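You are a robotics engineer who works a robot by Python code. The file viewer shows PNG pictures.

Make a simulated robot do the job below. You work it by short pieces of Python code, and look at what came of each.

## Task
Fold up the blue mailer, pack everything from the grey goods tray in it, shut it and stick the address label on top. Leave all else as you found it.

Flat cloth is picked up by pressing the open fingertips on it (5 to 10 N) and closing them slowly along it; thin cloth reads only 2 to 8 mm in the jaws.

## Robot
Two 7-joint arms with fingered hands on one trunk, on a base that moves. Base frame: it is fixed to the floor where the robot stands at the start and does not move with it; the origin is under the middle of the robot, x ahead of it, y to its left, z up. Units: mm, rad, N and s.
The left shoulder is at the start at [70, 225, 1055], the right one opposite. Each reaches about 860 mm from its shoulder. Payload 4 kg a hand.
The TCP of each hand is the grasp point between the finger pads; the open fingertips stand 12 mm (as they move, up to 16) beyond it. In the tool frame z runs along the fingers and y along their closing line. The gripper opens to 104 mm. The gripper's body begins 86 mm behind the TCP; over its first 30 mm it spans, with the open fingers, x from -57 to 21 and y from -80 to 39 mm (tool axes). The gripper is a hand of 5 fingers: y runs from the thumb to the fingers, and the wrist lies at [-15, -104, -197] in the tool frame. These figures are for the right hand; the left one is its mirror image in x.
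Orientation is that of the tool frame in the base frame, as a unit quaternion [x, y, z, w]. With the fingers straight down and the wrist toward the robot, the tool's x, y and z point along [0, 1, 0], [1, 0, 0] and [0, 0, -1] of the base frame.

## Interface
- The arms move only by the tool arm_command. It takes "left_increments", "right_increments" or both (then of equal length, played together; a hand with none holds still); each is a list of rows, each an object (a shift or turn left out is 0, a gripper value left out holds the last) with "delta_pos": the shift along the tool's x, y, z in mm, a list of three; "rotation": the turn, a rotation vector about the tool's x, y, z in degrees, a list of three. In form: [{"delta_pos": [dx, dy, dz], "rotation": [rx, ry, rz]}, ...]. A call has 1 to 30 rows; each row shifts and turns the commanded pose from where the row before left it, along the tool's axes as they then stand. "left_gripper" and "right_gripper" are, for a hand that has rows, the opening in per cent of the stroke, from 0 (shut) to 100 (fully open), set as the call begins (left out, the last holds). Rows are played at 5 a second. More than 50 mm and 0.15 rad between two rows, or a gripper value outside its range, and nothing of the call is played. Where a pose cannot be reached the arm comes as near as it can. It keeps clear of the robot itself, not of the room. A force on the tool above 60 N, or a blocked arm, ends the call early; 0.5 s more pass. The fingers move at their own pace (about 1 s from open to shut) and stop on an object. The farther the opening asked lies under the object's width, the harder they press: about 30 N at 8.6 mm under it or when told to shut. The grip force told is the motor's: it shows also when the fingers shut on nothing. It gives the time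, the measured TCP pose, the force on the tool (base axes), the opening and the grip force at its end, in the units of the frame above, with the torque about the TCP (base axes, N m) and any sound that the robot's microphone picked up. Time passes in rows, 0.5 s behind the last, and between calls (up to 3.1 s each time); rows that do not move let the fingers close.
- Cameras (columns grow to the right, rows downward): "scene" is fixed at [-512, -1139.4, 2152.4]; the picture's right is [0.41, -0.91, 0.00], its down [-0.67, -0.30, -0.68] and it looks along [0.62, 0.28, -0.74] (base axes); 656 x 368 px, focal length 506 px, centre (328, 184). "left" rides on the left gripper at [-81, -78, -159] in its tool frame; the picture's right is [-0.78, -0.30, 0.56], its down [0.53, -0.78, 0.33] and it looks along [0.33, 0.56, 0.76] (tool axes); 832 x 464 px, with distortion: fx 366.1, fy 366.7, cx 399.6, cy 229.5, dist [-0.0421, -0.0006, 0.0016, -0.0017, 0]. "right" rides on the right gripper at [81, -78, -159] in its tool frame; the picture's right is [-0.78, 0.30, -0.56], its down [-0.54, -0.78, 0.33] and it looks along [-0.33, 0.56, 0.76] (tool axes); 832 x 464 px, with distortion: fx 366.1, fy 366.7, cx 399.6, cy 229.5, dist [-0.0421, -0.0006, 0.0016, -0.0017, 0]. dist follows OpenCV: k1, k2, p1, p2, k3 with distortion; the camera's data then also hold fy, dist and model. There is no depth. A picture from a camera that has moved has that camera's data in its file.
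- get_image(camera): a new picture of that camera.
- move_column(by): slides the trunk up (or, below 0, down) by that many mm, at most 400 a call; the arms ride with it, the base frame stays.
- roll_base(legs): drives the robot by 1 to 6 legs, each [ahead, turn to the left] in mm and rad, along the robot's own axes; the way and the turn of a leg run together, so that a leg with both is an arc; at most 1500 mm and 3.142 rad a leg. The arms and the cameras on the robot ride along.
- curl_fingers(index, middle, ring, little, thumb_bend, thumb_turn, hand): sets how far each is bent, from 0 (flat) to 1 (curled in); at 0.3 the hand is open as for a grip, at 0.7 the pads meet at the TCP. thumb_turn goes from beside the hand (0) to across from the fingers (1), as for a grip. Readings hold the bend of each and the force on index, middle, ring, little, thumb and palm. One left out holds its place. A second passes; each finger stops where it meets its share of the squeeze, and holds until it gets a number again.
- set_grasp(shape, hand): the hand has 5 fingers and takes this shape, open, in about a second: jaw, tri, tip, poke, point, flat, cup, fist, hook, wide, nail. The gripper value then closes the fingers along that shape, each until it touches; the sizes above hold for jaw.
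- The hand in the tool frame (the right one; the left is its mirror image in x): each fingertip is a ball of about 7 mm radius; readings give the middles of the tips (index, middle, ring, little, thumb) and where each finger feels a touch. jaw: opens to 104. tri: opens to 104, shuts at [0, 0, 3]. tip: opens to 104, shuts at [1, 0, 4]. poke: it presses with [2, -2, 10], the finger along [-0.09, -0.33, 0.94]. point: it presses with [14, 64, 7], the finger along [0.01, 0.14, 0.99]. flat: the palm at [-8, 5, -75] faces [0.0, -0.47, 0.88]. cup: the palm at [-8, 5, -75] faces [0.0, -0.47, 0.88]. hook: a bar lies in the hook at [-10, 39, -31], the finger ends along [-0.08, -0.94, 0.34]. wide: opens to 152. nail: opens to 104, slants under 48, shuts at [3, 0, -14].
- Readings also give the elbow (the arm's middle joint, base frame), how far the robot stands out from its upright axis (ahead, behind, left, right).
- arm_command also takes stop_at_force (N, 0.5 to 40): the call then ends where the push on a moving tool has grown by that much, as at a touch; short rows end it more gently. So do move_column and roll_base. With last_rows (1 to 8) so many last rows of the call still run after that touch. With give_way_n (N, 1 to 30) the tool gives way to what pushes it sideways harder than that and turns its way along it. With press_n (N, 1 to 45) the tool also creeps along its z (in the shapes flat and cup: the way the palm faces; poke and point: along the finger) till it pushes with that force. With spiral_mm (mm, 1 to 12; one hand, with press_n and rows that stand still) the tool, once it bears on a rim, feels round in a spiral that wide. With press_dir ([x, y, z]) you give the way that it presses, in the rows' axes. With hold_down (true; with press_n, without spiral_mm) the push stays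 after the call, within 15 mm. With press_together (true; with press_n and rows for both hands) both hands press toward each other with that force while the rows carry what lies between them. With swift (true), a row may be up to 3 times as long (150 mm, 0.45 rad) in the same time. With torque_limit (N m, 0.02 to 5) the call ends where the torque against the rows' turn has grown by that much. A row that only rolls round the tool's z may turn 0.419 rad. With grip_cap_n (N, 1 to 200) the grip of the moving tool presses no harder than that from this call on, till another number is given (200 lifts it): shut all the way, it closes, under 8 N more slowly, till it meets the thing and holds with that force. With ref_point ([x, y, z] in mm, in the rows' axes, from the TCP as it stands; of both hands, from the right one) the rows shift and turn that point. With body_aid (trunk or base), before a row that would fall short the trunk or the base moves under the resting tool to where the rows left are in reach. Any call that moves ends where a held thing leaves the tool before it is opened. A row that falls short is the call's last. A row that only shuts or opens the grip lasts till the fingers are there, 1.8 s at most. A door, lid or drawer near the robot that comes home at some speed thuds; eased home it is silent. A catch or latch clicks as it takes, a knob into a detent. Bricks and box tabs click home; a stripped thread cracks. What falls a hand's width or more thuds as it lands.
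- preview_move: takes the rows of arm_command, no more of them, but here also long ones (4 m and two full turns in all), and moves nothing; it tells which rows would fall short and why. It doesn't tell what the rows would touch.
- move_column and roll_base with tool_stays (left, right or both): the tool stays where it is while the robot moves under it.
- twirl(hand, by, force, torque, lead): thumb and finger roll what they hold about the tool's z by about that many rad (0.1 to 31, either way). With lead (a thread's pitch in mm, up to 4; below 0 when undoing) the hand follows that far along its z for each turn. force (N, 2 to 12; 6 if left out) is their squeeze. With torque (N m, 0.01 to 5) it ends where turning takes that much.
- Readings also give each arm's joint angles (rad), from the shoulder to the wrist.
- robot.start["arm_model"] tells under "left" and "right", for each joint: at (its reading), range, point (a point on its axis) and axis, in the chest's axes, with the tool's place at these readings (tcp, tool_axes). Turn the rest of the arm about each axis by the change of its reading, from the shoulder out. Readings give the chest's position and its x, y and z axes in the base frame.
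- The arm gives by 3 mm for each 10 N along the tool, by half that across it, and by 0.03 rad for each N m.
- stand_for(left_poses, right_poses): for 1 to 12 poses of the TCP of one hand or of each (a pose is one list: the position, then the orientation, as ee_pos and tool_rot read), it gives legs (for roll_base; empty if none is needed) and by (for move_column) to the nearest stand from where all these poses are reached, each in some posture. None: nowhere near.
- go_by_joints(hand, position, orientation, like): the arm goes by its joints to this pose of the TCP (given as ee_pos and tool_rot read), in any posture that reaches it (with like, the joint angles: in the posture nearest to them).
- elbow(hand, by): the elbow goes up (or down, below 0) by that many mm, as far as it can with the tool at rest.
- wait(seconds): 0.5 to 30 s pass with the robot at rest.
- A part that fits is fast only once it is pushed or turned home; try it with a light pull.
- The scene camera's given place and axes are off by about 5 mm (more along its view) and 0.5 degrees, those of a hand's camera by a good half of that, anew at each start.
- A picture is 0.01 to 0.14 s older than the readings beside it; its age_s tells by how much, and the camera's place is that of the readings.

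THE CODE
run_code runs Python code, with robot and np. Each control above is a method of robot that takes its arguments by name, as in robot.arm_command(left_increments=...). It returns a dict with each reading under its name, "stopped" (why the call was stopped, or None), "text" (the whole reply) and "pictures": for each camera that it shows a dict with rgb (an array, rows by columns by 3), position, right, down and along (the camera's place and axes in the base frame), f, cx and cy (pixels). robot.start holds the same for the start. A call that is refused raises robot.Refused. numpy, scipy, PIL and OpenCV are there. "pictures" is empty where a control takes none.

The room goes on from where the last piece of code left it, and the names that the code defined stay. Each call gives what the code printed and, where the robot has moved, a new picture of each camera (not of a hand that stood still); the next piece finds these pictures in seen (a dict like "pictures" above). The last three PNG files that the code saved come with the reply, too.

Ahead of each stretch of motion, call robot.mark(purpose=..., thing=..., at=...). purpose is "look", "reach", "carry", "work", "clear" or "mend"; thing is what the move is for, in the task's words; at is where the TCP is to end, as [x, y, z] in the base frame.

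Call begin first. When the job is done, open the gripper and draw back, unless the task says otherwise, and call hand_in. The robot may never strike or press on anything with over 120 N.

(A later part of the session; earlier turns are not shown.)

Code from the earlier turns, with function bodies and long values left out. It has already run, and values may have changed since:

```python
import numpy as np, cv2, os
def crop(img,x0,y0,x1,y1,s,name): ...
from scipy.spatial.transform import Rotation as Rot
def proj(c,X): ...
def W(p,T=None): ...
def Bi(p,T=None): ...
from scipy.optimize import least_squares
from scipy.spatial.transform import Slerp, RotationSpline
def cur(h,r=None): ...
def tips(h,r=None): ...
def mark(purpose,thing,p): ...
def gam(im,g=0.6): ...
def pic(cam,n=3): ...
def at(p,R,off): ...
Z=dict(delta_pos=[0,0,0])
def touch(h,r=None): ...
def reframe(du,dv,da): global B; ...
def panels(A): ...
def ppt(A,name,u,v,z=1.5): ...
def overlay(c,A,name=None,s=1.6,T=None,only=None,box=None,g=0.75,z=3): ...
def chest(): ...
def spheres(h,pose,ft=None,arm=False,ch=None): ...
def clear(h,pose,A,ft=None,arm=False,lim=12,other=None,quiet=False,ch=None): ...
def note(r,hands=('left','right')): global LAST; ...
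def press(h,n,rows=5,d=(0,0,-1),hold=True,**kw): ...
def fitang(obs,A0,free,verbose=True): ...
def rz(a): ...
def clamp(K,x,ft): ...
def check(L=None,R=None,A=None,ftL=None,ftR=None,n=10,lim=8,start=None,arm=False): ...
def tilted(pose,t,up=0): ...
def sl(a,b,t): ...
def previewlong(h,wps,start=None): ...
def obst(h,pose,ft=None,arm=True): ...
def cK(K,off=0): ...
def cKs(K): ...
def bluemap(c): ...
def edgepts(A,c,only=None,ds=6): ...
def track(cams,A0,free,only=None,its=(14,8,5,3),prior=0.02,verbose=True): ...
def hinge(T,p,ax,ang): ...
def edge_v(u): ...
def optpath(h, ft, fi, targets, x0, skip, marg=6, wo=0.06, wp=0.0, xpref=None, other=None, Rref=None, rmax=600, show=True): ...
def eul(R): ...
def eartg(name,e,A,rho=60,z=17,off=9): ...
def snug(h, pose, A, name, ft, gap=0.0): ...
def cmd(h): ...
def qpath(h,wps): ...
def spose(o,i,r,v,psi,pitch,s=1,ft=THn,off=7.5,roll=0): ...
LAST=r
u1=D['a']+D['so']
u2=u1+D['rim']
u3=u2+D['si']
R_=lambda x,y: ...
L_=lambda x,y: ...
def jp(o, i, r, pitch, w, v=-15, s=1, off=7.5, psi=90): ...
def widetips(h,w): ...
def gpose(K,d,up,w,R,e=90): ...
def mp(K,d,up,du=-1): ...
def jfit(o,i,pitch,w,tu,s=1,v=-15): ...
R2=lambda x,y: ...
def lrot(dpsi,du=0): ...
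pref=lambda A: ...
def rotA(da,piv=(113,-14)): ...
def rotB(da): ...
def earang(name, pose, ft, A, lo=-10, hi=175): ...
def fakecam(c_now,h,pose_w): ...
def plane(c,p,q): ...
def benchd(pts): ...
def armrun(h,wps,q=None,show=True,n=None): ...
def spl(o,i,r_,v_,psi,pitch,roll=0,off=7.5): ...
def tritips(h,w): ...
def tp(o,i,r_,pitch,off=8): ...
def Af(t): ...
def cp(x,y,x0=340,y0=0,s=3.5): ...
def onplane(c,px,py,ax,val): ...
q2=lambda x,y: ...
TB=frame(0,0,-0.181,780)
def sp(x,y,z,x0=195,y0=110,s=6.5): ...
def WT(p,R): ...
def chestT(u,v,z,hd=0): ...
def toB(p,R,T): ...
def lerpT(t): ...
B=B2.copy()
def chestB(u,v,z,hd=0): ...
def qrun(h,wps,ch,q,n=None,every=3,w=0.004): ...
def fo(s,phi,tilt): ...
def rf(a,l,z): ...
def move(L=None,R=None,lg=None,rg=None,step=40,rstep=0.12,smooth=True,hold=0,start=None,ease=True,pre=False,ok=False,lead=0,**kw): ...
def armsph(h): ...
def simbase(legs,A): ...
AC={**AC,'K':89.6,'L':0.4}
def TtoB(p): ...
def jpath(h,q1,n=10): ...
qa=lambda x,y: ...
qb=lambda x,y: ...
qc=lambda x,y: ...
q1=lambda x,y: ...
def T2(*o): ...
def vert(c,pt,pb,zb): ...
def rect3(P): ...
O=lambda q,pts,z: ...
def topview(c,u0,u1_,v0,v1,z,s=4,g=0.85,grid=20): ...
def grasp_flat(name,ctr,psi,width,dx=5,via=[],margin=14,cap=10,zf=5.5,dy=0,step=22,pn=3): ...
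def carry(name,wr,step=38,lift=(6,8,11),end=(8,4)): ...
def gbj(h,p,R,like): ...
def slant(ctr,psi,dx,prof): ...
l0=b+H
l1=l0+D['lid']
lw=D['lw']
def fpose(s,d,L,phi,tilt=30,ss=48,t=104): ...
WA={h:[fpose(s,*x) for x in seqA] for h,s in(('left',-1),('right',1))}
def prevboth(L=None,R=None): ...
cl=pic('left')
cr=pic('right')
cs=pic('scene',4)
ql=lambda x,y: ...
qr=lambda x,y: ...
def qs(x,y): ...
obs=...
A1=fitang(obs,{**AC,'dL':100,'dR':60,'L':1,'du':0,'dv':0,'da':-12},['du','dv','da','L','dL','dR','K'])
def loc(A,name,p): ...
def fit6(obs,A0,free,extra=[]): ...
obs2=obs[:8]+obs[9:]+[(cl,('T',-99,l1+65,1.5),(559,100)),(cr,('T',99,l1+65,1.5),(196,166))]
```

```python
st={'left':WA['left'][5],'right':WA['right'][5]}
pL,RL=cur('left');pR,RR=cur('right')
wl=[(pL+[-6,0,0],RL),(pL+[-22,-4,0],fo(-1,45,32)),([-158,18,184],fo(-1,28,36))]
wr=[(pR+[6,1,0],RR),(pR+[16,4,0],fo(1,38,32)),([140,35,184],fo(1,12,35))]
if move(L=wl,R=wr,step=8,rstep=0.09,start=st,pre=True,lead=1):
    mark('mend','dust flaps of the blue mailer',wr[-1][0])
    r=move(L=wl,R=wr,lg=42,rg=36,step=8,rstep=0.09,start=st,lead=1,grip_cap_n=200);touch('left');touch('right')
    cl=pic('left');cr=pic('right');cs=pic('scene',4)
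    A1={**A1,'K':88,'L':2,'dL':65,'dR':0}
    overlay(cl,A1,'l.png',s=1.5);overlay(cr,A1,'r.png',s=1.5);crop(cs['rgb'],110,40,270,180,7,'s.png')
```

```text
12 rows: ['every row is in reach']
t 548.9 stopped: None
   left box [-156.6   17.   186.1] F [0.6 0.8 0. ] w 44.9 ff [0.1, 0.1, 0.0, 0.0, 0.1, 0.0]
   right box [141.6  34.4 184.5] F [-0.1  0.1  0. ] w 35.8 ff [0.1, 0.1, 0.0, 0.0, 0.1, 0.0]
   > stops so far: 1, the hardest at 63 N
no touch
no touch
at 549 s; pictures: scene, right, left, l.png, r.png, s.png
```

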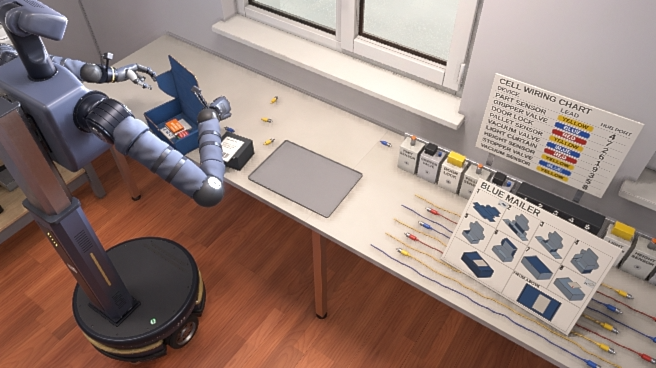

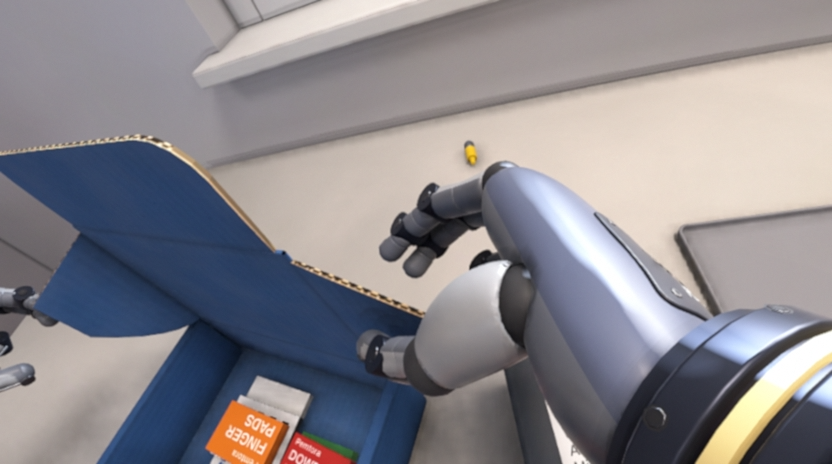

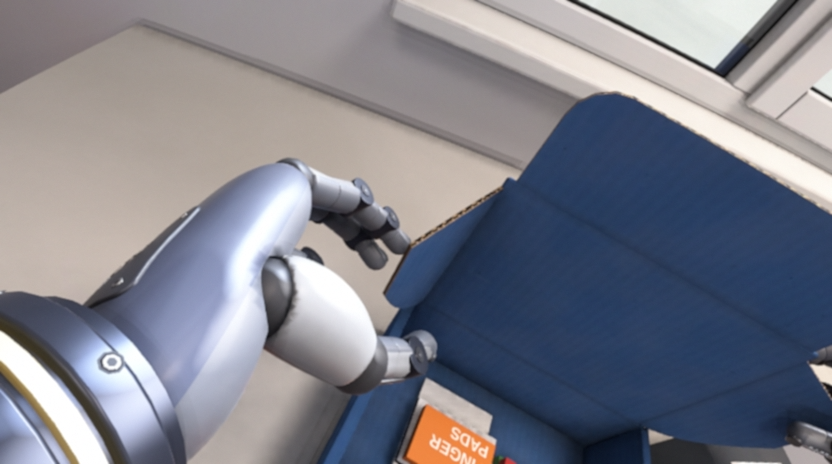

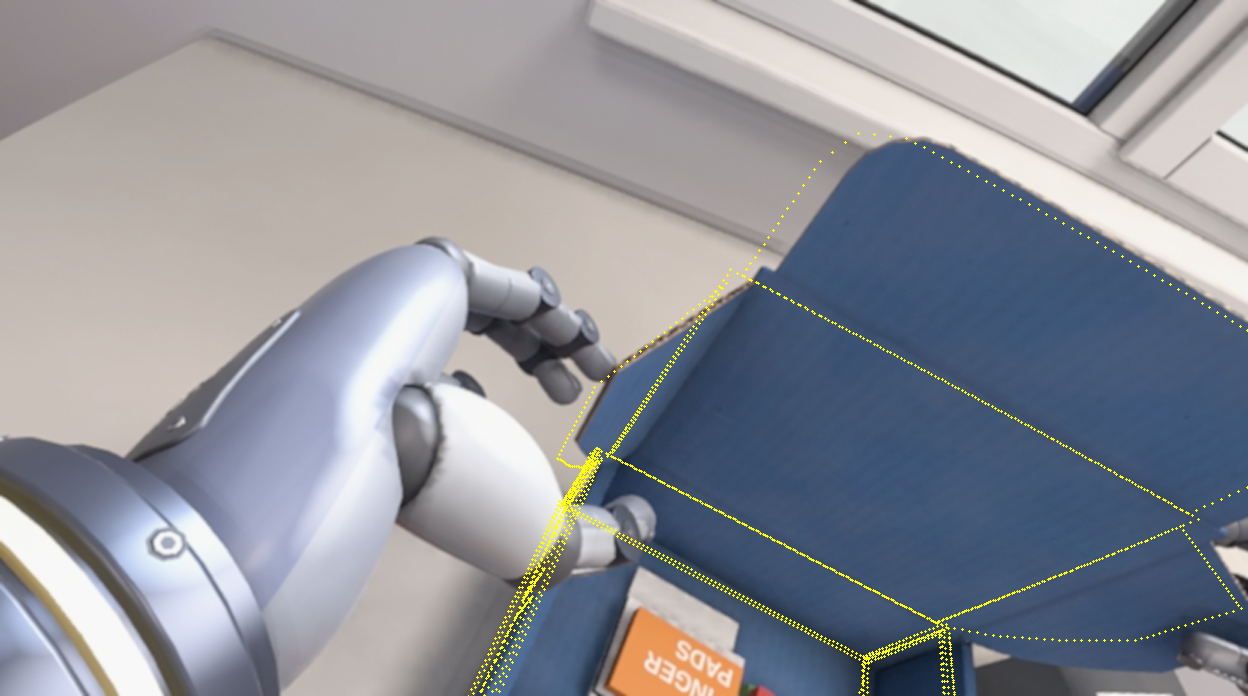

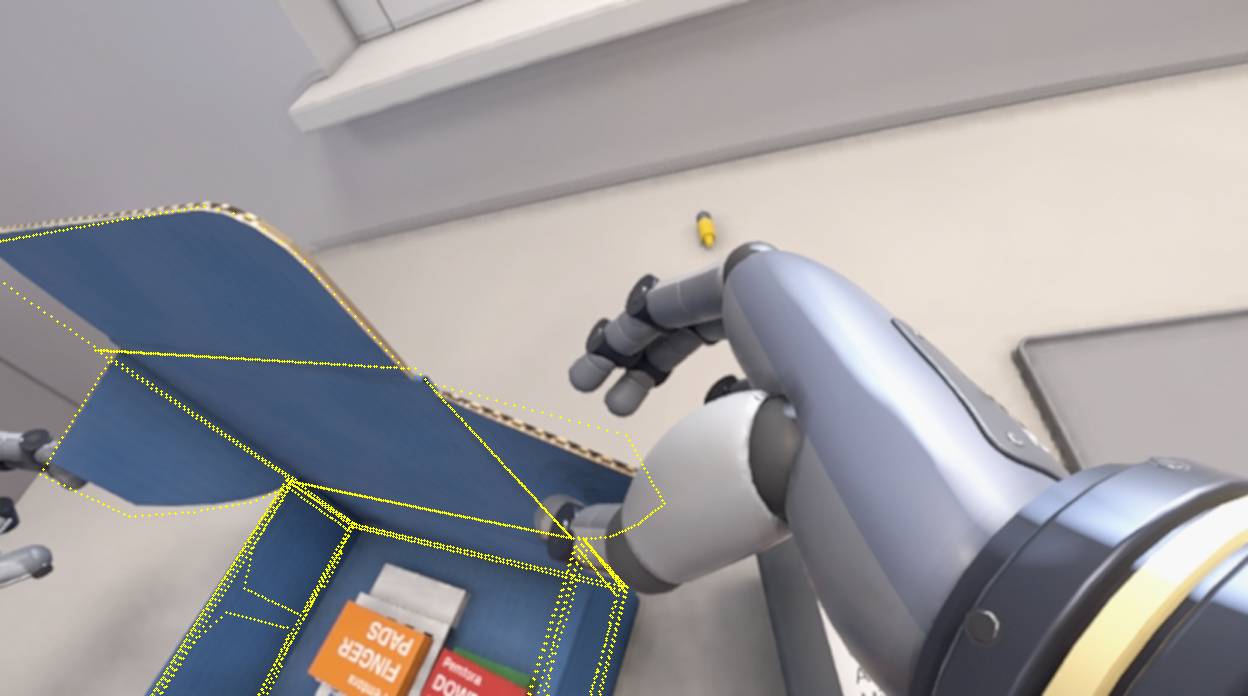

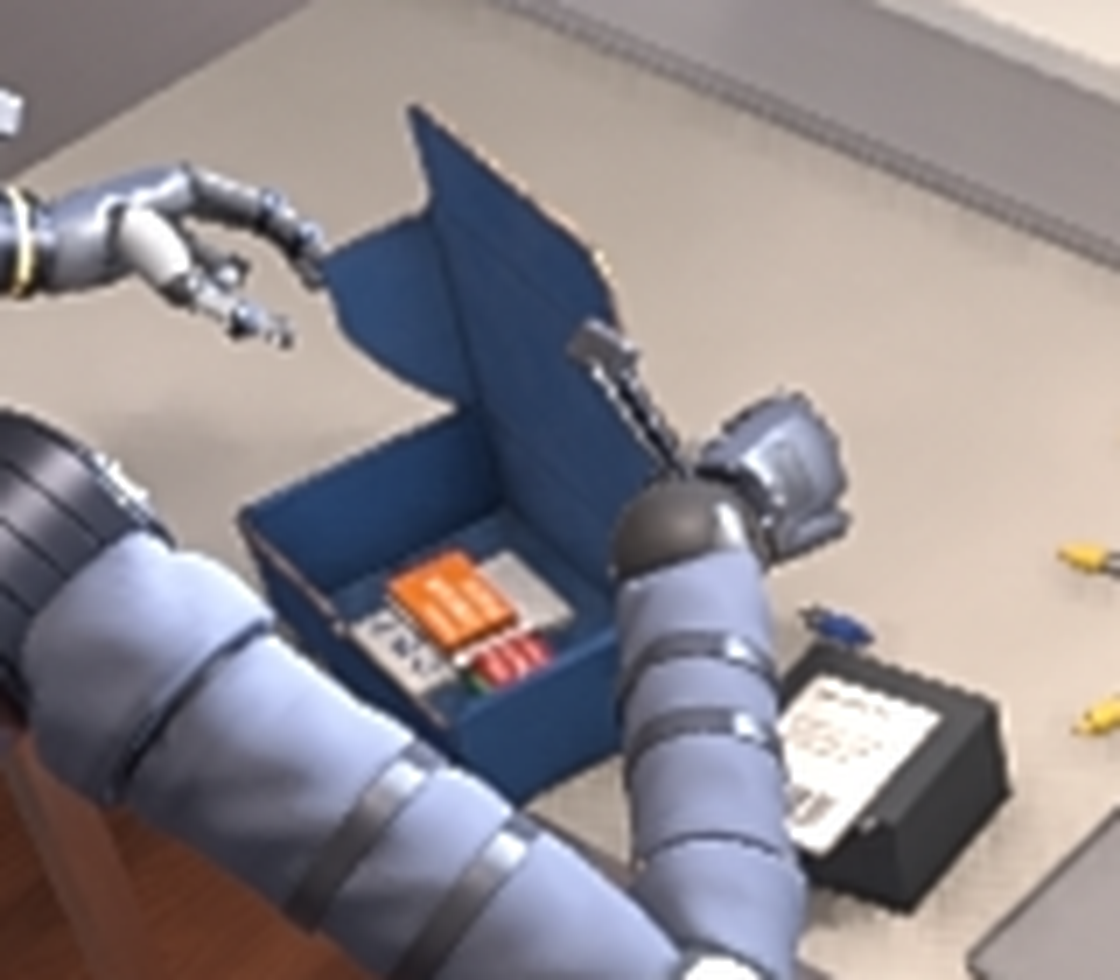

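```python
h15=lambda x,y:((x+.5)/1.5-.5,(y+.5)/1.5-.5)
obs=[(cl,('L',-lw,l1,0),h15(762,266)),(cl,('dL',-lw-66.5,l1-30.5,1.5),h15(616,367)),(cl,('dL',-lw-66.5,l0+66,1.5),h15(577,440)),(cl,('L',lw,l1,3),h15(1222,527)),(cl,('dR',lw,l1-7.5,3),h15(1210,543)),(cl,('oR',u1,76.8,0),h15(973,643)),(cl,('iR',u3,72,0),h15(875,666)),
(cr,('L',lw,l1,0),h15(428,377)),(cr,('dR',lw+66.5,l1-30.5,1.5),h15(636,470)),(cr,('L',-lw,l1,3),h15(120,349)),(cr,('dL',-lw-66.5,l1-30.5,1.5),h15(52,464)),(cr,('dL',-lw-66.5,l0+66,1.5),h15(135,504)),(cr,('oR',119.3,76.8,0),h15(638,601)),(cr,('iL',-u3,72,0),h15(365,523)),
(cs,('oL',-u1,-76.8,0),qs(240,515)),(cs,('T',-99,l1+65,1.5),qs(410,108))]
A1=fitang(obs,A1,['du','dv','da','L','dL','dR','K'])
overlay(cl,A1,'l.png',s=1.5);overlay(cr,A1,'r.png',s=1.5)
```

```text
{'du': -26.2, 'dv': -12.0, 'da': -14.3, 'L': -3.4, 'dL': 63.6, 'dR': 4.3, 'K': 91.6} res [-4.2  0.4 -1.7  2.7 -3.2  3.7 -2.   6.7 -6.4  1.1 -4.5  1.3 -3.7  3.6
  4.6 -2.5  4.4  1.8 -3.7 -6.6  1.  -4.3  2.  -0.3  2.7 -1.8  1.7 -0.5
 -0.1 -0.6  0.7 -0.8]
at 549 s; pictures: l.png, r.png
```

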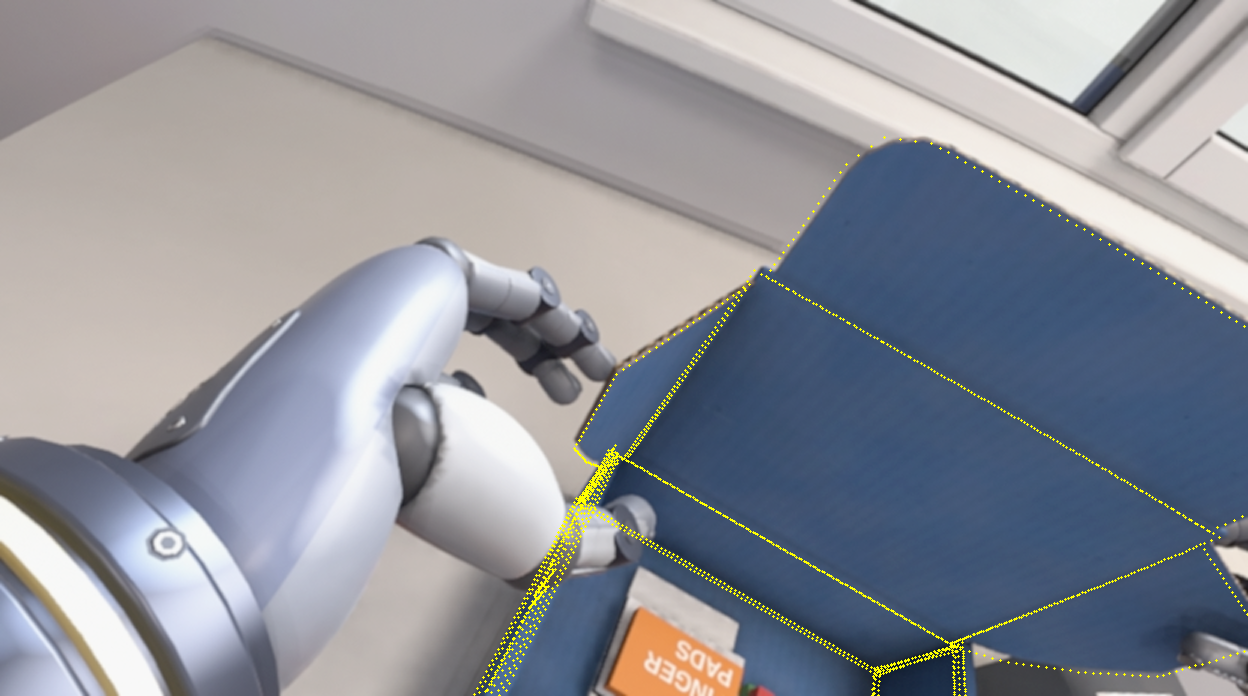

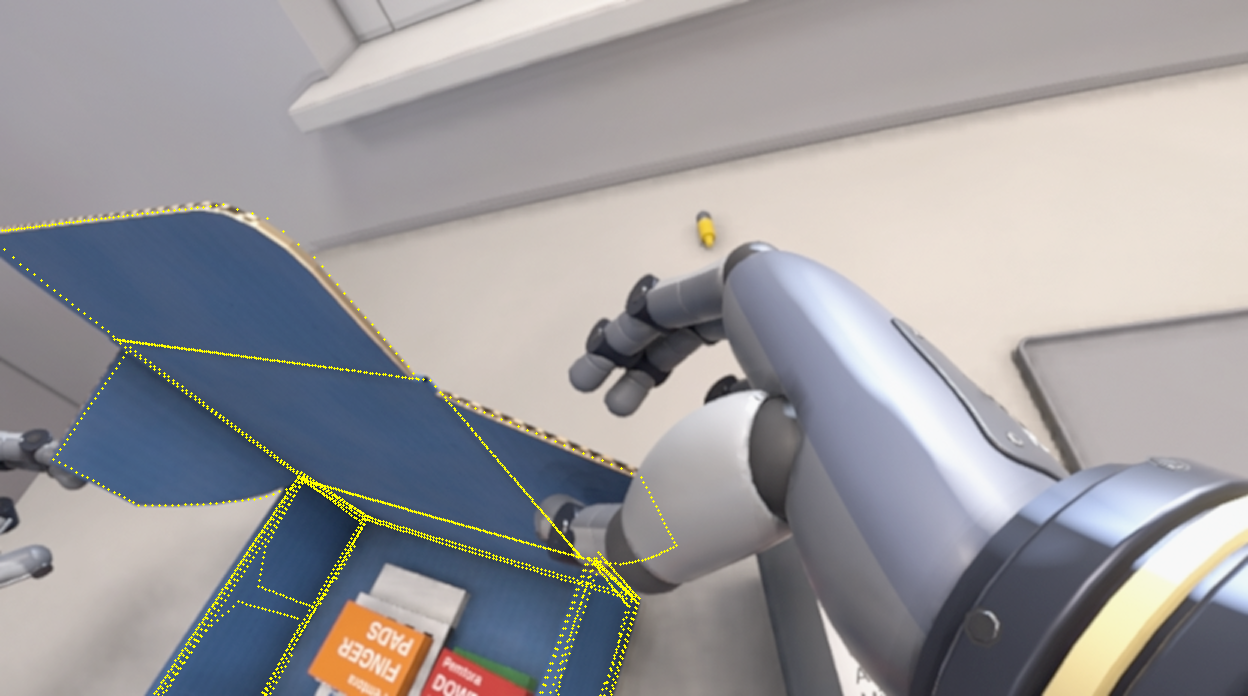

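```python
Bprev=B.copy();reframe(A1['du'],A1['dv'],A1['da'])
def table_edge_v(u): # table edge in the present box frame
    a=Bi(W([-400,555,0],TB));c=Bi(W([400,555,0],TB));return a[1]+(u-a[0])*(c[1]-a[1])/(c[0]-a[0])
print('edge',table_edge_v(-119),table_edge_v(119),'robot',Bi([*LAST['robot x, y, heading'][:2],780]).round())
TABLE_V=-80
AC={**AC,'K':90,'L':-1.5,'dL':63.6,'dR':4}
ftl=tritips('left',49);print(ftl,LAST['left_fingertips'])
def lrim(phi,pitch=47,tilt=45,v=-14,dz=0,du=0,ft=None):
    R=Rot.from_euler('z',phi,degrees=True).as_matrix()@Rot.from_euler('x',pitch,degrees=True).as_matrix()@fo(-1,0,tilt)
    ft=ftl if ft is None else ft;nail=ft[4]+[3,-3.8,9.5]
    return at(np.array([-116.5+du,v,79.5+dz]),R,nail)
for phi in (38,20,0,-5,-8):
    ps=lrim(phi);print(phi,(ps[0]+ftl@ps[1].T)[[0,1,4]].round(),end=' ');clear('left',ps,{**AC,'dL':63.6 if phi>30 else 95},ftl,lim=8)
print(cur('left')[0],eul(cur('left')[1]),cur('right')[0],eul(cur('right')[1]))
_=qrun('left',[cur('left'),lrim(38,dz=12),lrim(38),lrim(0),lrim(20)],chest(),LAST['left_joint angles'],every=3)
```

```text
frame [656.9  56.2 780. ] -24.37
edge -113.21464667129882 -53.874581994621806 robot [ 137. -431.    0.]
[[ -6.   31.5   3. ]
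 [  9.   30.    4.5]
 [ 25.   -6.  -54.5]
 [ 35.   -8.  -62. ]
 [ -0.  -32.5   3. ]] [[-8.7, 28.8, 3.7], [8.9, 28.6, 3.8], [25.4, -7.4, -56.0], [35.8, -7.9, -62.3], [-0.6, -30.0, 3.5]]
38 [[-139.   15.  138.]
 [-152.   15.  129.]
 [-118.  -20.   88.]] left [-132.   -5.  114.] Itip/dL:-2 T/rL:-1 T/oL:-1 T/iL:-1 I/dL:-0 Ttip/oL:1 T/eFL:1 Ttip/rL:1 Ttip/iL:2
20 [[-129.   20.  138.]
 [-141.   24.  129.]
 [-119.  -19.   88.]] left [-129.   -1.  114.] T/oL:-0 T/rL:-0 Ttip/oL:1 Ttip/rL:1 Ttip/iL:3 T/iL:4 T/eFL:4
0 [[-117.   23.  138.]
 [-126.   30.  129.]
 [-121.  -18.   88.]] left [-123.    3.  114.] Ttip/oL:1 Ttip/rL:2 T/oL:3 T/rL:3 Itip/dL:4 Ttip/iL:4 T/iL:7 T/eFL:8
-5 [[-114.   23.  138.]
 [-123.   31.  129.]
 [-121.  -17.   88.]] left [-122.    3.  114.] Itip/dL:1 Ttip/oL:1 Ttip/rL:2 T/oL:3 T/rL:3 Ttip/iL:5 I/dL:6
-8 [[-112.   22.  138.]
 [-120.   31.  129.]
 [-122.  -17.   88.]] left [-121.    4.  114.] Itip/dL:-1 Ttip/oL:1 Ttip/rL:2 T/oL:4 T/rL:4 I/dL:4 Ttip/iL:5 Mtip/dL:7
[-133.51636452   -4.06739292  186.1       ] [ 42.  -0. -54.] [151.09764421  86.43910428 184.5       ] [ 2. -0. 55.]
  [-134.   -4.  186.] [ 0.34  1.08 -0.82  2.32  0.09 -0.82  2.18] 0 0 elb [-390. -431.  296.] wr [-189. -195.  290.]
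  [-133.   -5.  179.] [-0.17  0.57 -0.27  2.31  0.02 -0.74  1.41] 0 0 elb [-257. -496.  169.] wr [-168. -211.  257.]
  [-132.   -5.  158.] [-0.29  0.46 -0.28  2.22 -0.37 -0.44  1.41] 0 0 elb [-219. -523.  159.] wr [-154. -223.  204.]
  [-132.   -5.  122.] [-0.38  0.19 -0.14  2.02  0.28  0.02  0.34] 0 0 elb [-128. -538.  141.] wr [-149. -228.  133.]
  [-129.   -2.  114.] [-0.2   0.67 -0.44  1.92  0.96  0.23  0.05] 0 0 elb [-281. -507.  188.] wr [-202. -214.  125.]
  [-124.    2.  114.] [ 0.14  0.93 -0.8   1.78  0.6   0.41  0.65] 0 0 elb [-355. -449.  244.] wr [-252. -181.  125.]
  [-125.    2.  114.] [ 0.14  0.94 -0.82  1.8   0.76  0.41  0.5 ] 0 0 elb [-356. -450.  246.] wr [-246. -186.  125.]
  [-129.   -1.  114.] [-0.02  0.87 -0.71  1.89  1.22  0.39 -0.06] 0 0 elb [-335. -475.  225.] wr [-213. -207.  125.]
at 549 s; pictures: none, as the robot has not moved
```

```python
def lft(w):
    t=tritips('left',w);t[0]=[-8.5,6.5+w/2,3.7];t[1]=[8.9,6.3+w/2,3.8];t[4]=[-0.6,-7.5-w/2,3.5];return t
for w,pitch,tilt,v in [(58,41,60,-36),(58,41,66,-36),(66,37,62,-46)]:
    ftl=lft(w);print('--',w,pitch,tilt)
    for phi,L,d in [(36,0,63.6),(2,8,93),(2,33,98),(14,48,90),(14,70,90),(14,90,90)]:
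        ps=lrim(phi,pitch,tilt,v);print(phi,L,(ps[0]+ftl@ps[1].T)[[0,1,4]].round().tolist(),end=' ');clear('left',ps,{**AC,'dL':d,'L':L,'T':0 if L<60 else 95},ftl,lim=6)
    _=qrun('left',[cur('left'),lrim(36,pitch,tilt,v,dz=12),lrim(36,pitch,tilt,v),lrim(0,pitch,tilt,v)],chest(),LAST['left_joint angles'],every=4,w=0.001)
```

```text
-- 58 41 60
36 0 [[-141.0, 6.0, 139.0], [-156.0, 2.0, 133.0], [-116.0, -40.0, 89.0]] left [-133.  -21.  115.] Ttip/rL:2 Ttip/oL:2 Ttip/iL:3 Itip/dL:3 T/iL:3 T/rL:3 T/oL:4 Ttip/eFL:5
2 8 [[-113.0, 12.0, 139.0], [-129.0, 18.0, 133.0], [-119.0, -40.0, 89.0]] left [-122.  -14.  115.] Itip/dL:-1 Ttip/oL:2 Ttip/rL:2 I/dL:2 T/oL:4 Ttip/iL:4 T/rL:4 Ttip/eFL:5
2 33 [[-113.0, 12.0, 139.0], [-129.0, 18.0, 133.0], [-119.0, -40.0, 89.0]] left [-122.  -14.  115.] Itip/dL:-1 I/dL:2 Ttip/oL:2 Ttip/rL:2 T/oL:4 Ttip/iL:4 T/rL:4 Ttip/eFL:5
14 48 [[-124.0, 12.0, 139.0], [-139.0, 14.0, 133.0], [-118.0, -40.0, 89.0]] left [-126.  -15.  115.] Ttip/dL:0 Ttip/oL:2 Ttip/rL:2 T/dL:3 T/oL:3 Ttip/iL:3 T/rL:3 T/iL:5 Ttip/eFL:5
14 70 [[-124.0, 12.0, 139.0], [-139.0, 14.0, 133.0], [-118.0, -40.0, 89.0]] left [-126.  -15.  115.] Ttip/dL:-0 T/dL:1 Ttip/oL:2 Ttip/rL:2 T/oL:3 Ttip/iL:3 T/rL:3 T/iL:5 Ttip/eFL:5
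14 90 [[-124.0, 12.0, 139.0], [-139.0, 14.0, 133.0], [-118.0, -40.0, 89.0]] left [-126.  -15.  115.] Ttip/oL:2 Ttip/rL:2 T/oL:3 Ttip/iL:3 T/rL:3 T/iL:5 Ttip/eFL:5 Ttip/dL:6 Ttip/L:6
  [-134.   -4.  186.] [ 0.47  1.13 -0.98  2.32  0.05 -0.81  2.29] 0 0 elb [-400. -421.  316.] wr [-189. -195.  290.]
  [-133.  -16.  174.] [ 0.08  0.91 -0.69  2.36 -0.3  -0.95  1.91] 0 0 elb [-349. -457.  238.] wr [-150. -220.  263.]
  [-133.  -20.  137.] [-0.19  0.65 -0.58  2.25 -0.8  -0.79  1.68] 0 0 elb [-272. -505.  181.] wr [-119. -235.  199.]
  [-131.  -19.  115.] [-0.24  0.7  -0.46  2.13 -0.81 -0.38  1.7 ] 0 0 elb [-285. -520.  195.] wr [-168. -233.  170.]
  [-121.  -14.  115.] [-0.06  0.9  -0.55  1.99  0.55  0.03  0.54] 0 0 elb [-342. -483.  235.] wr [-233. -200.  170.]
-- 58 41 66
36 0 [[-140.0, 7.0, 139.0], [-156.0, 1.0, 133.0], [-115.0, -40.0, 89.0]] left [-132.  -20.  116.] Itip/dL:2 Ttip/rL:3 Ttip/iL:3 Ttip/oL:3 T/iL:4 T/rL:4 I/dL:4 T/oL:5 Ttip/eFL:5
2 8 [[-112.0, 13.0, 139.0], [-128.0, 17.0, 133.0], [-117.0, -40.0, 89.0]] left [-120.  -14.  116.] Itip/dL:-3 I/dL:0 Ttip/oL:2 Ttip/rL:3 Ttip/iL:3 T/oL:4 T/rL:4 Ttip/eFL:5 T/iL:6
2 33 [[-112.0, 13.0, 139.0], [-128.0, 17.0, 133.0], [-117.0, -40.0, 89.0]] left [-120.  -14.  116.] Itip/dL:-3 I/dL:-0 Ttip/oL:2 Ttip/rL:3 Ttip/iL:3 T/oL:4 T/rL:4 Ttip/eFL:5 T/iL:6
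14 48 [[-122.0, 13.0, 139.0], [-139.0, 13.0, 133.0], [-117.0, -40.0, 89.0]] left [-125.  -15.  116.] Ttip/dL:-1 T/dL:1 Ttip/oL:2 Ttip/rL:3 Ttip/iL:3 T/oL:4 T/rL:4 T/iL:5 Itip/L:5
14 70 [[-122.0, 13.0, 139.0], [-139.0, 13.0, 133.0], [-117.0, -40.0, 89.0]] left [-125.  -15.  116.] Ttip/dL:-1 T/dL:-1 Ttip/oL:2 Ttip/rL:3 Ttip/iL:3 T/oL:4 T/rL:4 T/iL:5 Ttip/eFL:5
14 90 [[-122.0, 13.0, 139.0], [-139.0, 13.0, 133.0], [-117.0, -40.0, 89.0]] left [-125.  -15.  116.] Ttip/oL:2 Ttip/rL:3 Ttip/iL:3 T/oL:4 T/rL:4 T/iL:5 Ttip/dL:5 Ttip/eFL:5 Ttip/L:5
  [-134.   -4.  186.] [ 0.47  1.13 -0.98  2.32  0.05 -0.81  2.29] 0 0 elb [-400. -421.  316.] wr [-189. -195.  290.]
  [-132.  -15.  175.] [ 0.13  0.9  -0.73  2.38 -0.27 -1.03  1.88] 0 0 elb [-350. -446.  237.] wr [-143. -217.  271.]
  [-132.  -20.  141.] [-0.09  0.67 -0.69  2.27 -0.77 -0.98  1.63] 0 0 elb [-283. -481.  182.] wr [-103. -230.  212.]
  [-130.  -19.  116.] [-0.14  0.77 -0.64  2.17 -0.85 -0.64  1.72] 0 0 elb [-307. -497.  205.] wr [-145. -233.  179.]
  [-120.  -14.  116.] [-0.12  0.84 -0.49  2.06 -0.16 -0.1   1.13] 0 0 elb [-325. -494.  221.] wr [-214. -207.  179.]
-- 66 37 62
36 0 [[-147.0, 5.0, 141.0], [-162.0, -0.0, 134.0], [-116.0, -49.0, 90.0]] left [-136.  -26.  116.] Ttip/rL:3 Ttip/oL:3 Ttip/iL:3 T/iL:5 T/rL:5 T/oL:5 Ttip/eFL:5
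2 8 [[-113.0, 13.0, 141.0], [-129.0, 17.0, 134.0], [-118.0, -49.0, 90.0]] left [-121.  -18.  116.] Itip/dL:-1 I/dL:2 Ttip/oL:2 Ttip/rL:3 Ttip/iL:4 T/oL:5 T/rL:5 Ttip/eFL:5
2 33 [[-113.0, 13.0, 141.0], [-129.0, 17.0, 134.0], [-118.0, -49.0, 90.0]] left [-121.  -18.  116.] Itip/dL:-2 I/dL:1 Ttip/oL:2 Ttip/rL:3 Ttip/iL:4 T/oL:5 T/rL:5 Ttip/eFL:5
14 48 [[-126.0, 12.0, 141.0], [-142.0, 13.0, 134.0], [-118.0, -49.0, 90.0]] left [-127.  -20.  116.] Ttip/oL:3 Ttip/rL:3 Ttip/dL:3 Ttip/iL:4 T/oL:5 T/rL:5 Ttip/eFL:5
14 70 [[-126.0, 12.0, 141.0], [-142.0, 13.0, 134.0], [-118.0, -49.0, 90.0]] left [-127.  -20.  116.] Ttip/dL:-0 T/dL:1 Ttip/oL:3 Ttip/rL:3 Ttip/iL:4 T/oL:5 T/rL:5 Ttip/eFL:5
14 90 [[-126.0, 12.0, 141.0], [-142.0, 13.0, 134.0], [-118.0, -49.0, 90.0]] left [-127.  -20.  116.] Ttip/oL:3 Ttip/rL:3 Ttip/iL:4 T/oL:5 T/rL:5 Ttip/eFL:5 Ttip/dL:6 Ttip/L:6
  [-134.   -4.  186.] [ 0.47  1.13 -0.98  2.32  0.05 -0.81  2.29] 0 0 elb [-400. -421.  316.] wr [-189. -195.  290.]
  [-135.  -19.  173.] [ 0.13  0.95 -0.74  2.38 -0.26 -0.99  1.94] 0 0 elb [-360. -450.  250.] wr [-151. -221.  269.]
  [-136.  -26.  136.] [-0.13  0.71 -0.64  2.28 -0.72 -0.91  1.67] 0 0 elb [-292. -493.  191.] wr [-118. -236.  211.]
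  [-133.  -24.  116.] [-0.14  0.84 -0.6   2.18 -0.71 -0.54  1.73] 0 0 elb [-323. -500.  221.] wr [-168. -234.  187.]
  [-120.  -18.  116.] [-0.06  0.91 -0.53  2.05  0.21 -0.09  0.9 ] 0 0 elb [-345. -485.  239.] wr [-226. -202.  187.]
at 549 s; pictures: none, as the robot has not moved
```

```python
ftl=lft(58);LP=dict(pitch=41,tilt=60,v=-36)
hov=lrim(39,dz=12,du=-2,**LP);pL,RL=cur('left')
wl=[(0.5*(pL+hov[0])+[-8,-4,0],Slerp([0,1],Rot.from_matrix([RL,hov[1]]))(0.5).as_matrix()),hov]
check(L=wl,A=AC,ftL=ftl,n=12,lim=6)
if move(L=wl,step=14,pre=True):
    mark('reach','blue mailer (left rim, to hold it down)',lrim(39,**LP)[0])
    r=move(L=wl,lg=56,step=14);touch('left');print(tips('left').round(1),LAST['left_fingertips'],LAST['left_joint angles'])
    cl=pic('left');cr=pic('right');overlay(cl,AC,'l.png',s=1.5);overlay(cr,AC,'r.png',s=1.5)
```

```text
7 rows: ['every row is in reach']
t 550.7 stopped: None
   left box [-136.1  -21.3  127.3] F [ 0.6 -0.5 -0.1] w 56.2 ff [0.0, 0.0, 0.0, 0.0, 0.0, 0.0]
   right box [151.1  86.3 184.5] F [-0.  -0.2 -0.6] w 35.8 ff [0.0, 0.0, 0.0, 0.0, 0.1, 0.0]
   > stops so far: 1, the hardest at 63 N
no touch
[[-146.2    5.8  151.9]
 [-161.7    0.3  144.8]
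 [-156.7  -75.3  149.5]
 [-165.8  -83.4  149.4]
 [-118.7  -40.9  100.7]] [[-8.2, 36.8, 4.1], [9.6, 36.3, 4.1], [25.4, -7.4, -56.0], [35.8, -7.9, -62.3], [0.3, -37.2, 3.1]] [0.517, 0.918, -1.477, 2.201, -0.88, -1.346, 2.145]
at 551 s; pictures: scene, left, l.png, r.png
```

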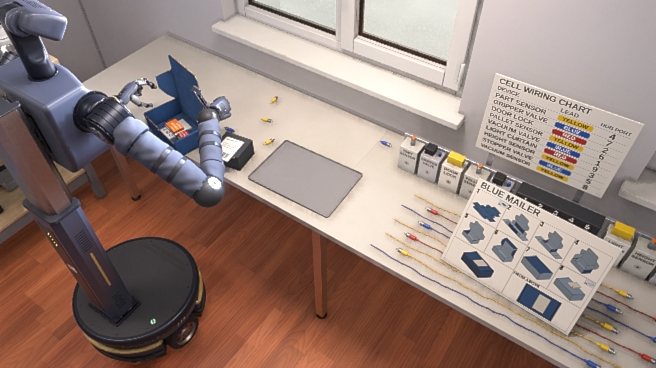

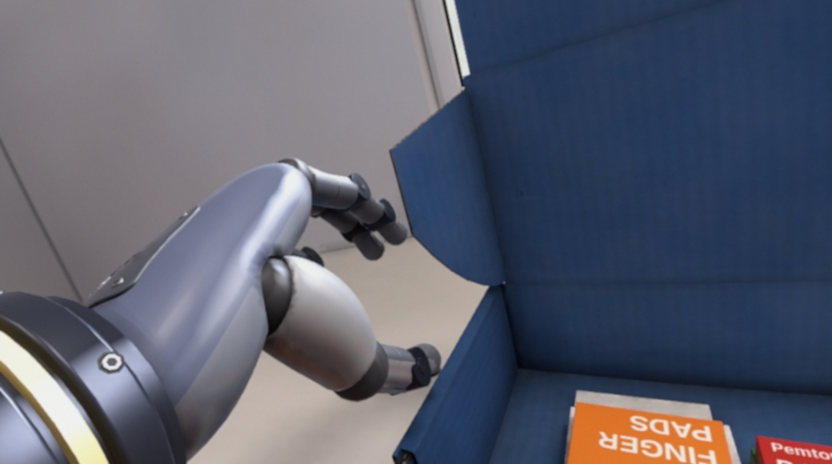

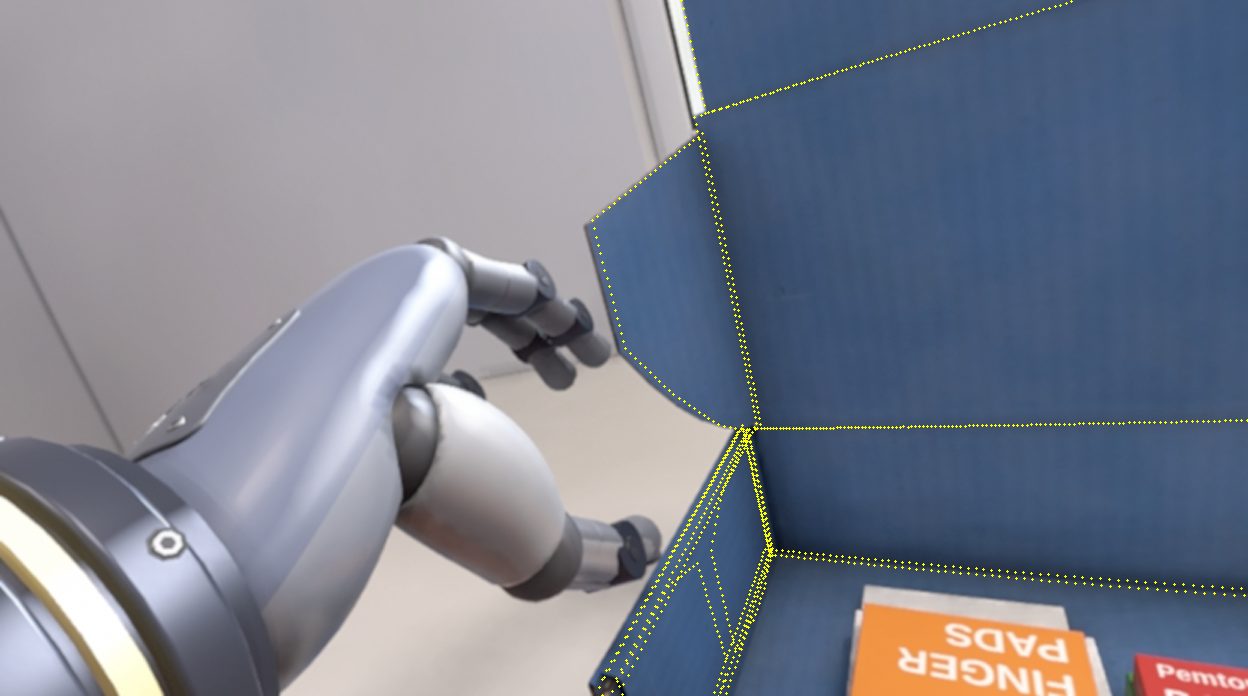

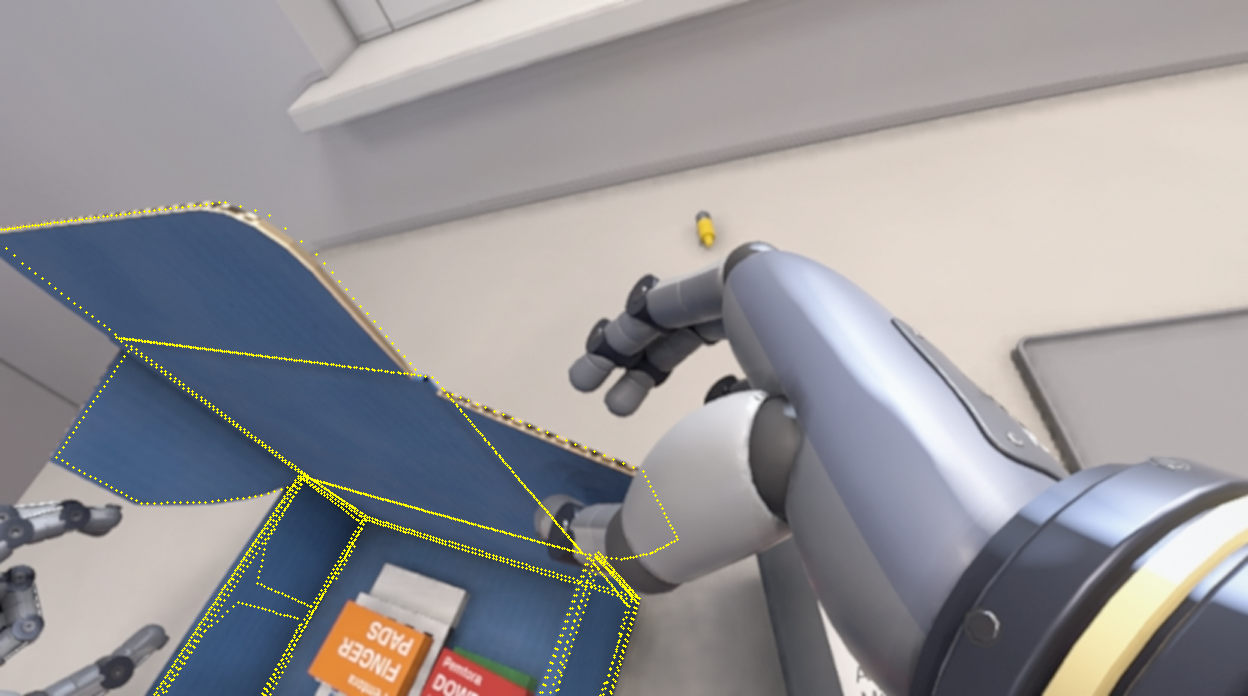

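```python
ftl=np.array(LAST['left_fingertips']);LP['v']=-31
ps=lrim(42,dz=2,du=-1.5,**LP)
r=move(L=[ps],step=6)
mark('work','blue mailer (held down by its left rim)',ps[0])
r=press('left',20,rows=6);print(tips('left').round(1),LAST['left_bend'])
cl=pic('left');overlay(cl,AC,'l.png',s=3,box=(300,130,600,464))
```

```text
t 551.5 stopped: None
   left box [-135.   -16.3  116.3] F [ 0.5  0.1 -0.5] w 56.2 ff [0.0, 0.0, 0.0, 0.0, 0.0, 0.0]
   right box [151.   86.2 184.5] F [ 0.1  0.2 -0.4] w 35.8 ff [0.1, 0.1, 0.1, 0.0, 0.0, 0.0]
   > stops so far: 1, the hardest at 63 N
t 553.2 stopped: None
   left box [-134.9  -18.1  108.2] F [-1.7 -4.6 20.9] w 58.3 ff [0.0, 0.0, 0.1, 0.1, 22.1, 0.0]
   right box [150.2  85.  185.5] F [-0.3  0.6  0. ] w 35.8 ff [0.0, 0.0, 0.0, 0.0, 0.0, 0.1]
   > stops so far: 1, the hardest at 63 N
T at [-117.5  -31.8   80. ] off [ 1.   0.1 -7.8]
[[-146.6    8.3  132.8]
 [-161.7    2.   125.7]
 [-152.7  -73.3  129.9]
 [-161.3  -81.8  129.6]
 [-118.5  -31.8   87.8]] [0.48, 0.48, 0.95, 0.96, 0.46, 0.99]
at 553 s; pictures: scene, left, l.png
```

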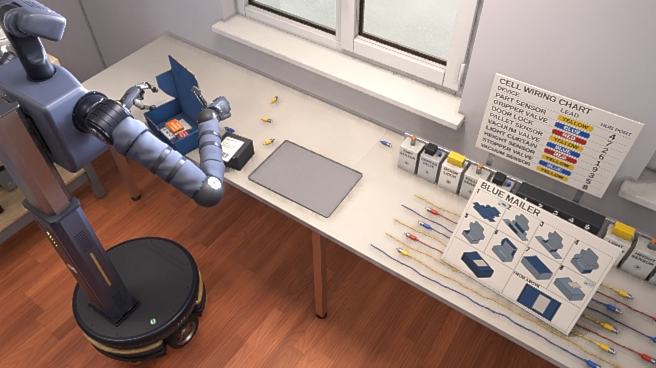

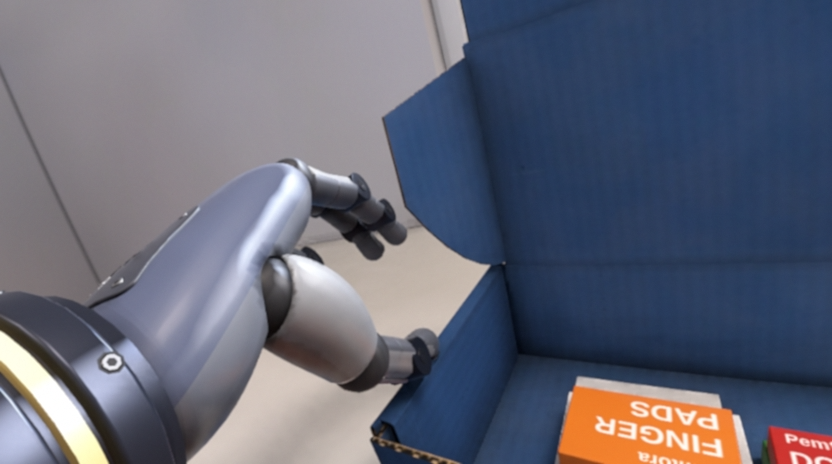

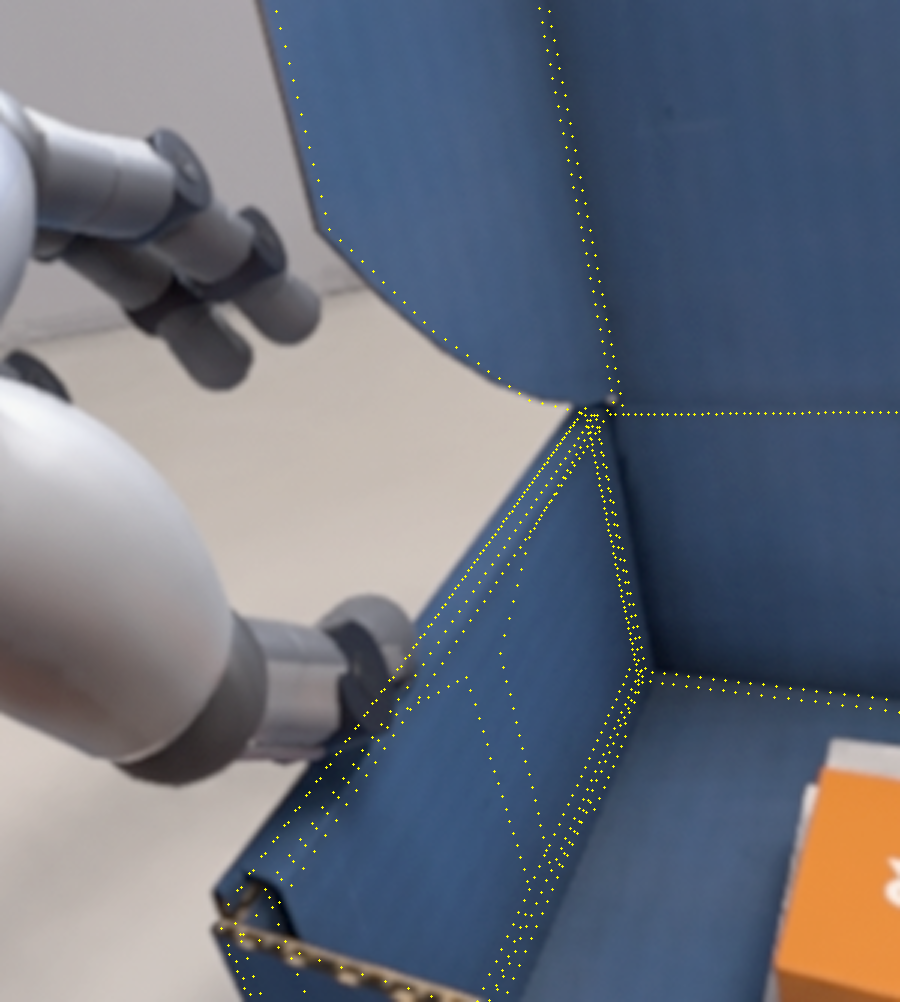

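```python
seqR=[(4,-1.5,4,35),(18,-1,18,36),(32,0,32,37),(46,0,46,38),(58,0,57,38)]
WR1=[fpose(1,d,L,phi,tilt,ss=46) for d,L,phi,tilt in seqR]
seqR2=[(72,1,60,38),(86,3,62,38),(99,6,62,38)]
WR2=[fpose(1,d,L,phi,tilt,ss=46) for d,L,phi,tilt in seqR2]
seqR3=[(99,18,61,35),(99,31,60,32),(98,48,58,28)]
WR3=[fpose(1,d,L,phi,tilt,ss=46) for d,L,phi,tilt in seqR3]
for x,ps in zip(seqR+seqR2+seqR3,WR1+WR2+WR3):
    print(x,end=' ');clear('right',ps,{**AC,'dR':x[0],'L':x[1]},tritips('right',6),lim=10,other=spheres('left',cur('left')))
prevboth(R=WR1+WR2+WR3)
_=qrun('right',WR1+WR2+WR3,chest(),LAST['right_joint angles'],every=8,w=0.002)
```

```text
(4, -1.5, 4, 35) right [157.  75. 183.] Mtip/dR:0 Itip/dR:1 Ttip/dR:2 T/dR:7 I/dR:8 M/dR:8
(18, -1, 18, 36) right [155.  63. 183.] Mtip/dR:0 Itip/dR:1 Ttip/dR:2 T/dR:7 M/dR:8 I/dR:8
(32, 0, 32, 37) right [150.  51. 183.] Mtip/dR:-0 Itip/dR:1 Ttip/dR:2 T/dR:7 M/dR:7 I/dR:8
(46, 0, 46, 38) right [142.  42. 183.] Mtip/dR:-0 Itip/dR:1 Ttip/dR:2 T/dR:7 M/dR:7 I/dR:8
(58, 0, 57, 38) right [134.  35. 183.] Mtip/dR:0 Itip/dR:1 Ttip/dR:2 T/dR:7 M/dR:8 I/dR:8
(72, 1, 60, 38) right [124.  29. 182.] Itip/dR:0 Mtip/dR:1 Ttip/dR:2 T/dR:6 I/dR:8 M/dR:9
(86, 3, 62, 38) right [113.  23. 180.] Itip/dR:-1 Mtip/dR:1 Ttip/dR:1 T/dR:3 I/dR:7 M/dR:10
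(99, 6, 62, 38) right [103.  19. 178.] Itip/dR:-3 Ttip/dR:0 T/dR:0 Mtip/dR:1 I/dR:5 M/dR:10
(99, 18, 61, 35) right [103.  -1. 164.] Itip/dR:-3 Ttip/dR:-0 T/dR:0 Mtip/dR:1 I/dR:5 M/dR:10
(99, 31, 60, 32) right [103. -18. 145.] Itip/dR:-3 Ttip/dR:-0 T/dR:0 Mtip/dR:1 I/dR:5 M/dR:10
(98, 48, 58, 28) right [104. -33. 114.] Itip/dR:-3 Ttip/dR:-0 T/dR:0 Mtip/dR:1 I/dR:5 M/dR:9
11 ['every row is in reach']
  [157.  75. 183.] [ 0.11  0.97 -0.49  2.24  0.43 -0.67  1.69] 0 0 elb [ 584. -202.  258.] wr [320. -41. 284.]
  [155.  63. 183.] [-0.11  0.5  -0.24  2.36  0.17 -1.02  1.51] 0 0 elb [ 490. -281.  158.] wr [284. -87. 287.]
  [150.  51. 183.] [-0.13  0.32 -0.37  2.42 -0.24 -1.21  1.65] 0 0 elb [ 437. -307.  135.] wr [ 239. -124.  290.]
  [143.  42. 183.] [-0.13  0.14 -0.51  2.39 -0.62 -1.38  1.76] 0 0 elb [ 379. -323.  123.] wr [ 187. -148.  292.]
  [131.  33. 183.] [-0.1  -0.02 -0.65  2.29 -0.96 -1.53  1.9 ] 0 0 elb [ 324. -332.  121.] wr [ 129. -162.  293.]
  [103. -15. 149.] [-0.25 -0.01 -0.81  2.19 -1.2  -1.44  2.2 ] 0 0 elb [ 338. -379.  127.] wr [  99. -218.  243.]
  [104. -33. 114.] [-0.34  0.08 -0.82  2.12 -1.28 -1.31  2.43] 0 0 elb [ 373. -399.  134.] wr [ 111. -242.  194.]
at 553 s; pictures: scene
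```

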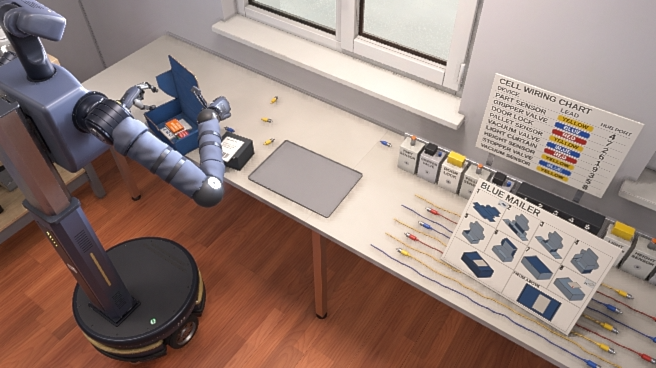

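```python
mark('reach','right dust flap of the blue mailer',WR1[0][0])
r=move(R=WR1[:1],rg=16,step=6)
r=note(robot.arm_command(right_increments=[Z]*2,right_gripper=0,grip_cap_n=5));touch('right')
mark('work','right dust flap of the blue mailer',WR1[-1][0])
r=move(R=WR1[1:],step=8,rstep=0.09,ok=True);touch('right');touch('left')
A1={**AC,'dR':58,'L':0}
cl=pic('left');cr=pic('right');overlay(cl,A1,'l.png',s=1.4);overlay(cr,A1,'r.png',s=1.4)
```

```text
t 555.0 stopped: None
   left box [-136.2  -16.9  106.6] F [-0.1 -1.8 17.1] w 62.1 ff [0.1, 0.1, 0.0, 0.1, 16.7, 0.0]
   right box [156.4  76.2 181.5] F [-0.3 -0.8  0.4] w 15.4 ff [0.0, 0.0, 0.1, 0.0, 0.0, 0.1]
   > stops so far: 1, the hardest at 63 N
t 556.7 stopped: None
   left box [-134.8  -16.7  106.3] F [ 0.2 -2.6 20.1] w 61.1 ff [0.0, 0.0, 0.0, 0.0, 17.7, 0.0]
   right box [156.5  76.3 181.5] F [-0.   1.  -0.1] w 0.1 ff [2.9, 2.7, 0.0, 0.1, 5.5, 0.1]
   > stops so far: 1, the hardest at 63 N
I at [147.9  78.6 186.4] off [-0.6 -5.9 -0.4]
M at [158.2  78.4 172.5] off [-1.4 -4.6  0.1]
T at [154.7  75.8 179.8] off [ 1.7  6.7 -0.1]
t 559.4 stopped: None
   left box [-135.3  -16.7  105.8] F [-1.6 -2.1 20.7] w 61.9 ff [0.1, 0.0, 0.0, 0.0, 19.9, 0.0]
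   right box [137.   35.1 185.6] F [ 2.4  0.3 -0.3] w 0.1 ff [3.4, 3.7, 0.1, 0.0, 4.6, 0.1]
   > stops so far: 1, the hardest at 63 N
I at [135.   43.5 189.8] off [-3.4 -2.   0.4]
M at [141.8  34.9 175. ] off [-3.5 -2.6 -1.3]
T at [136.   37.3 183.4] off [5.1 3.7 0. ]
T at [-119.5  -35.2   79.3] off [-0.2 -2.  -9.4]
at 559 s; pictures: scene, right, left, l.png, r.png
```

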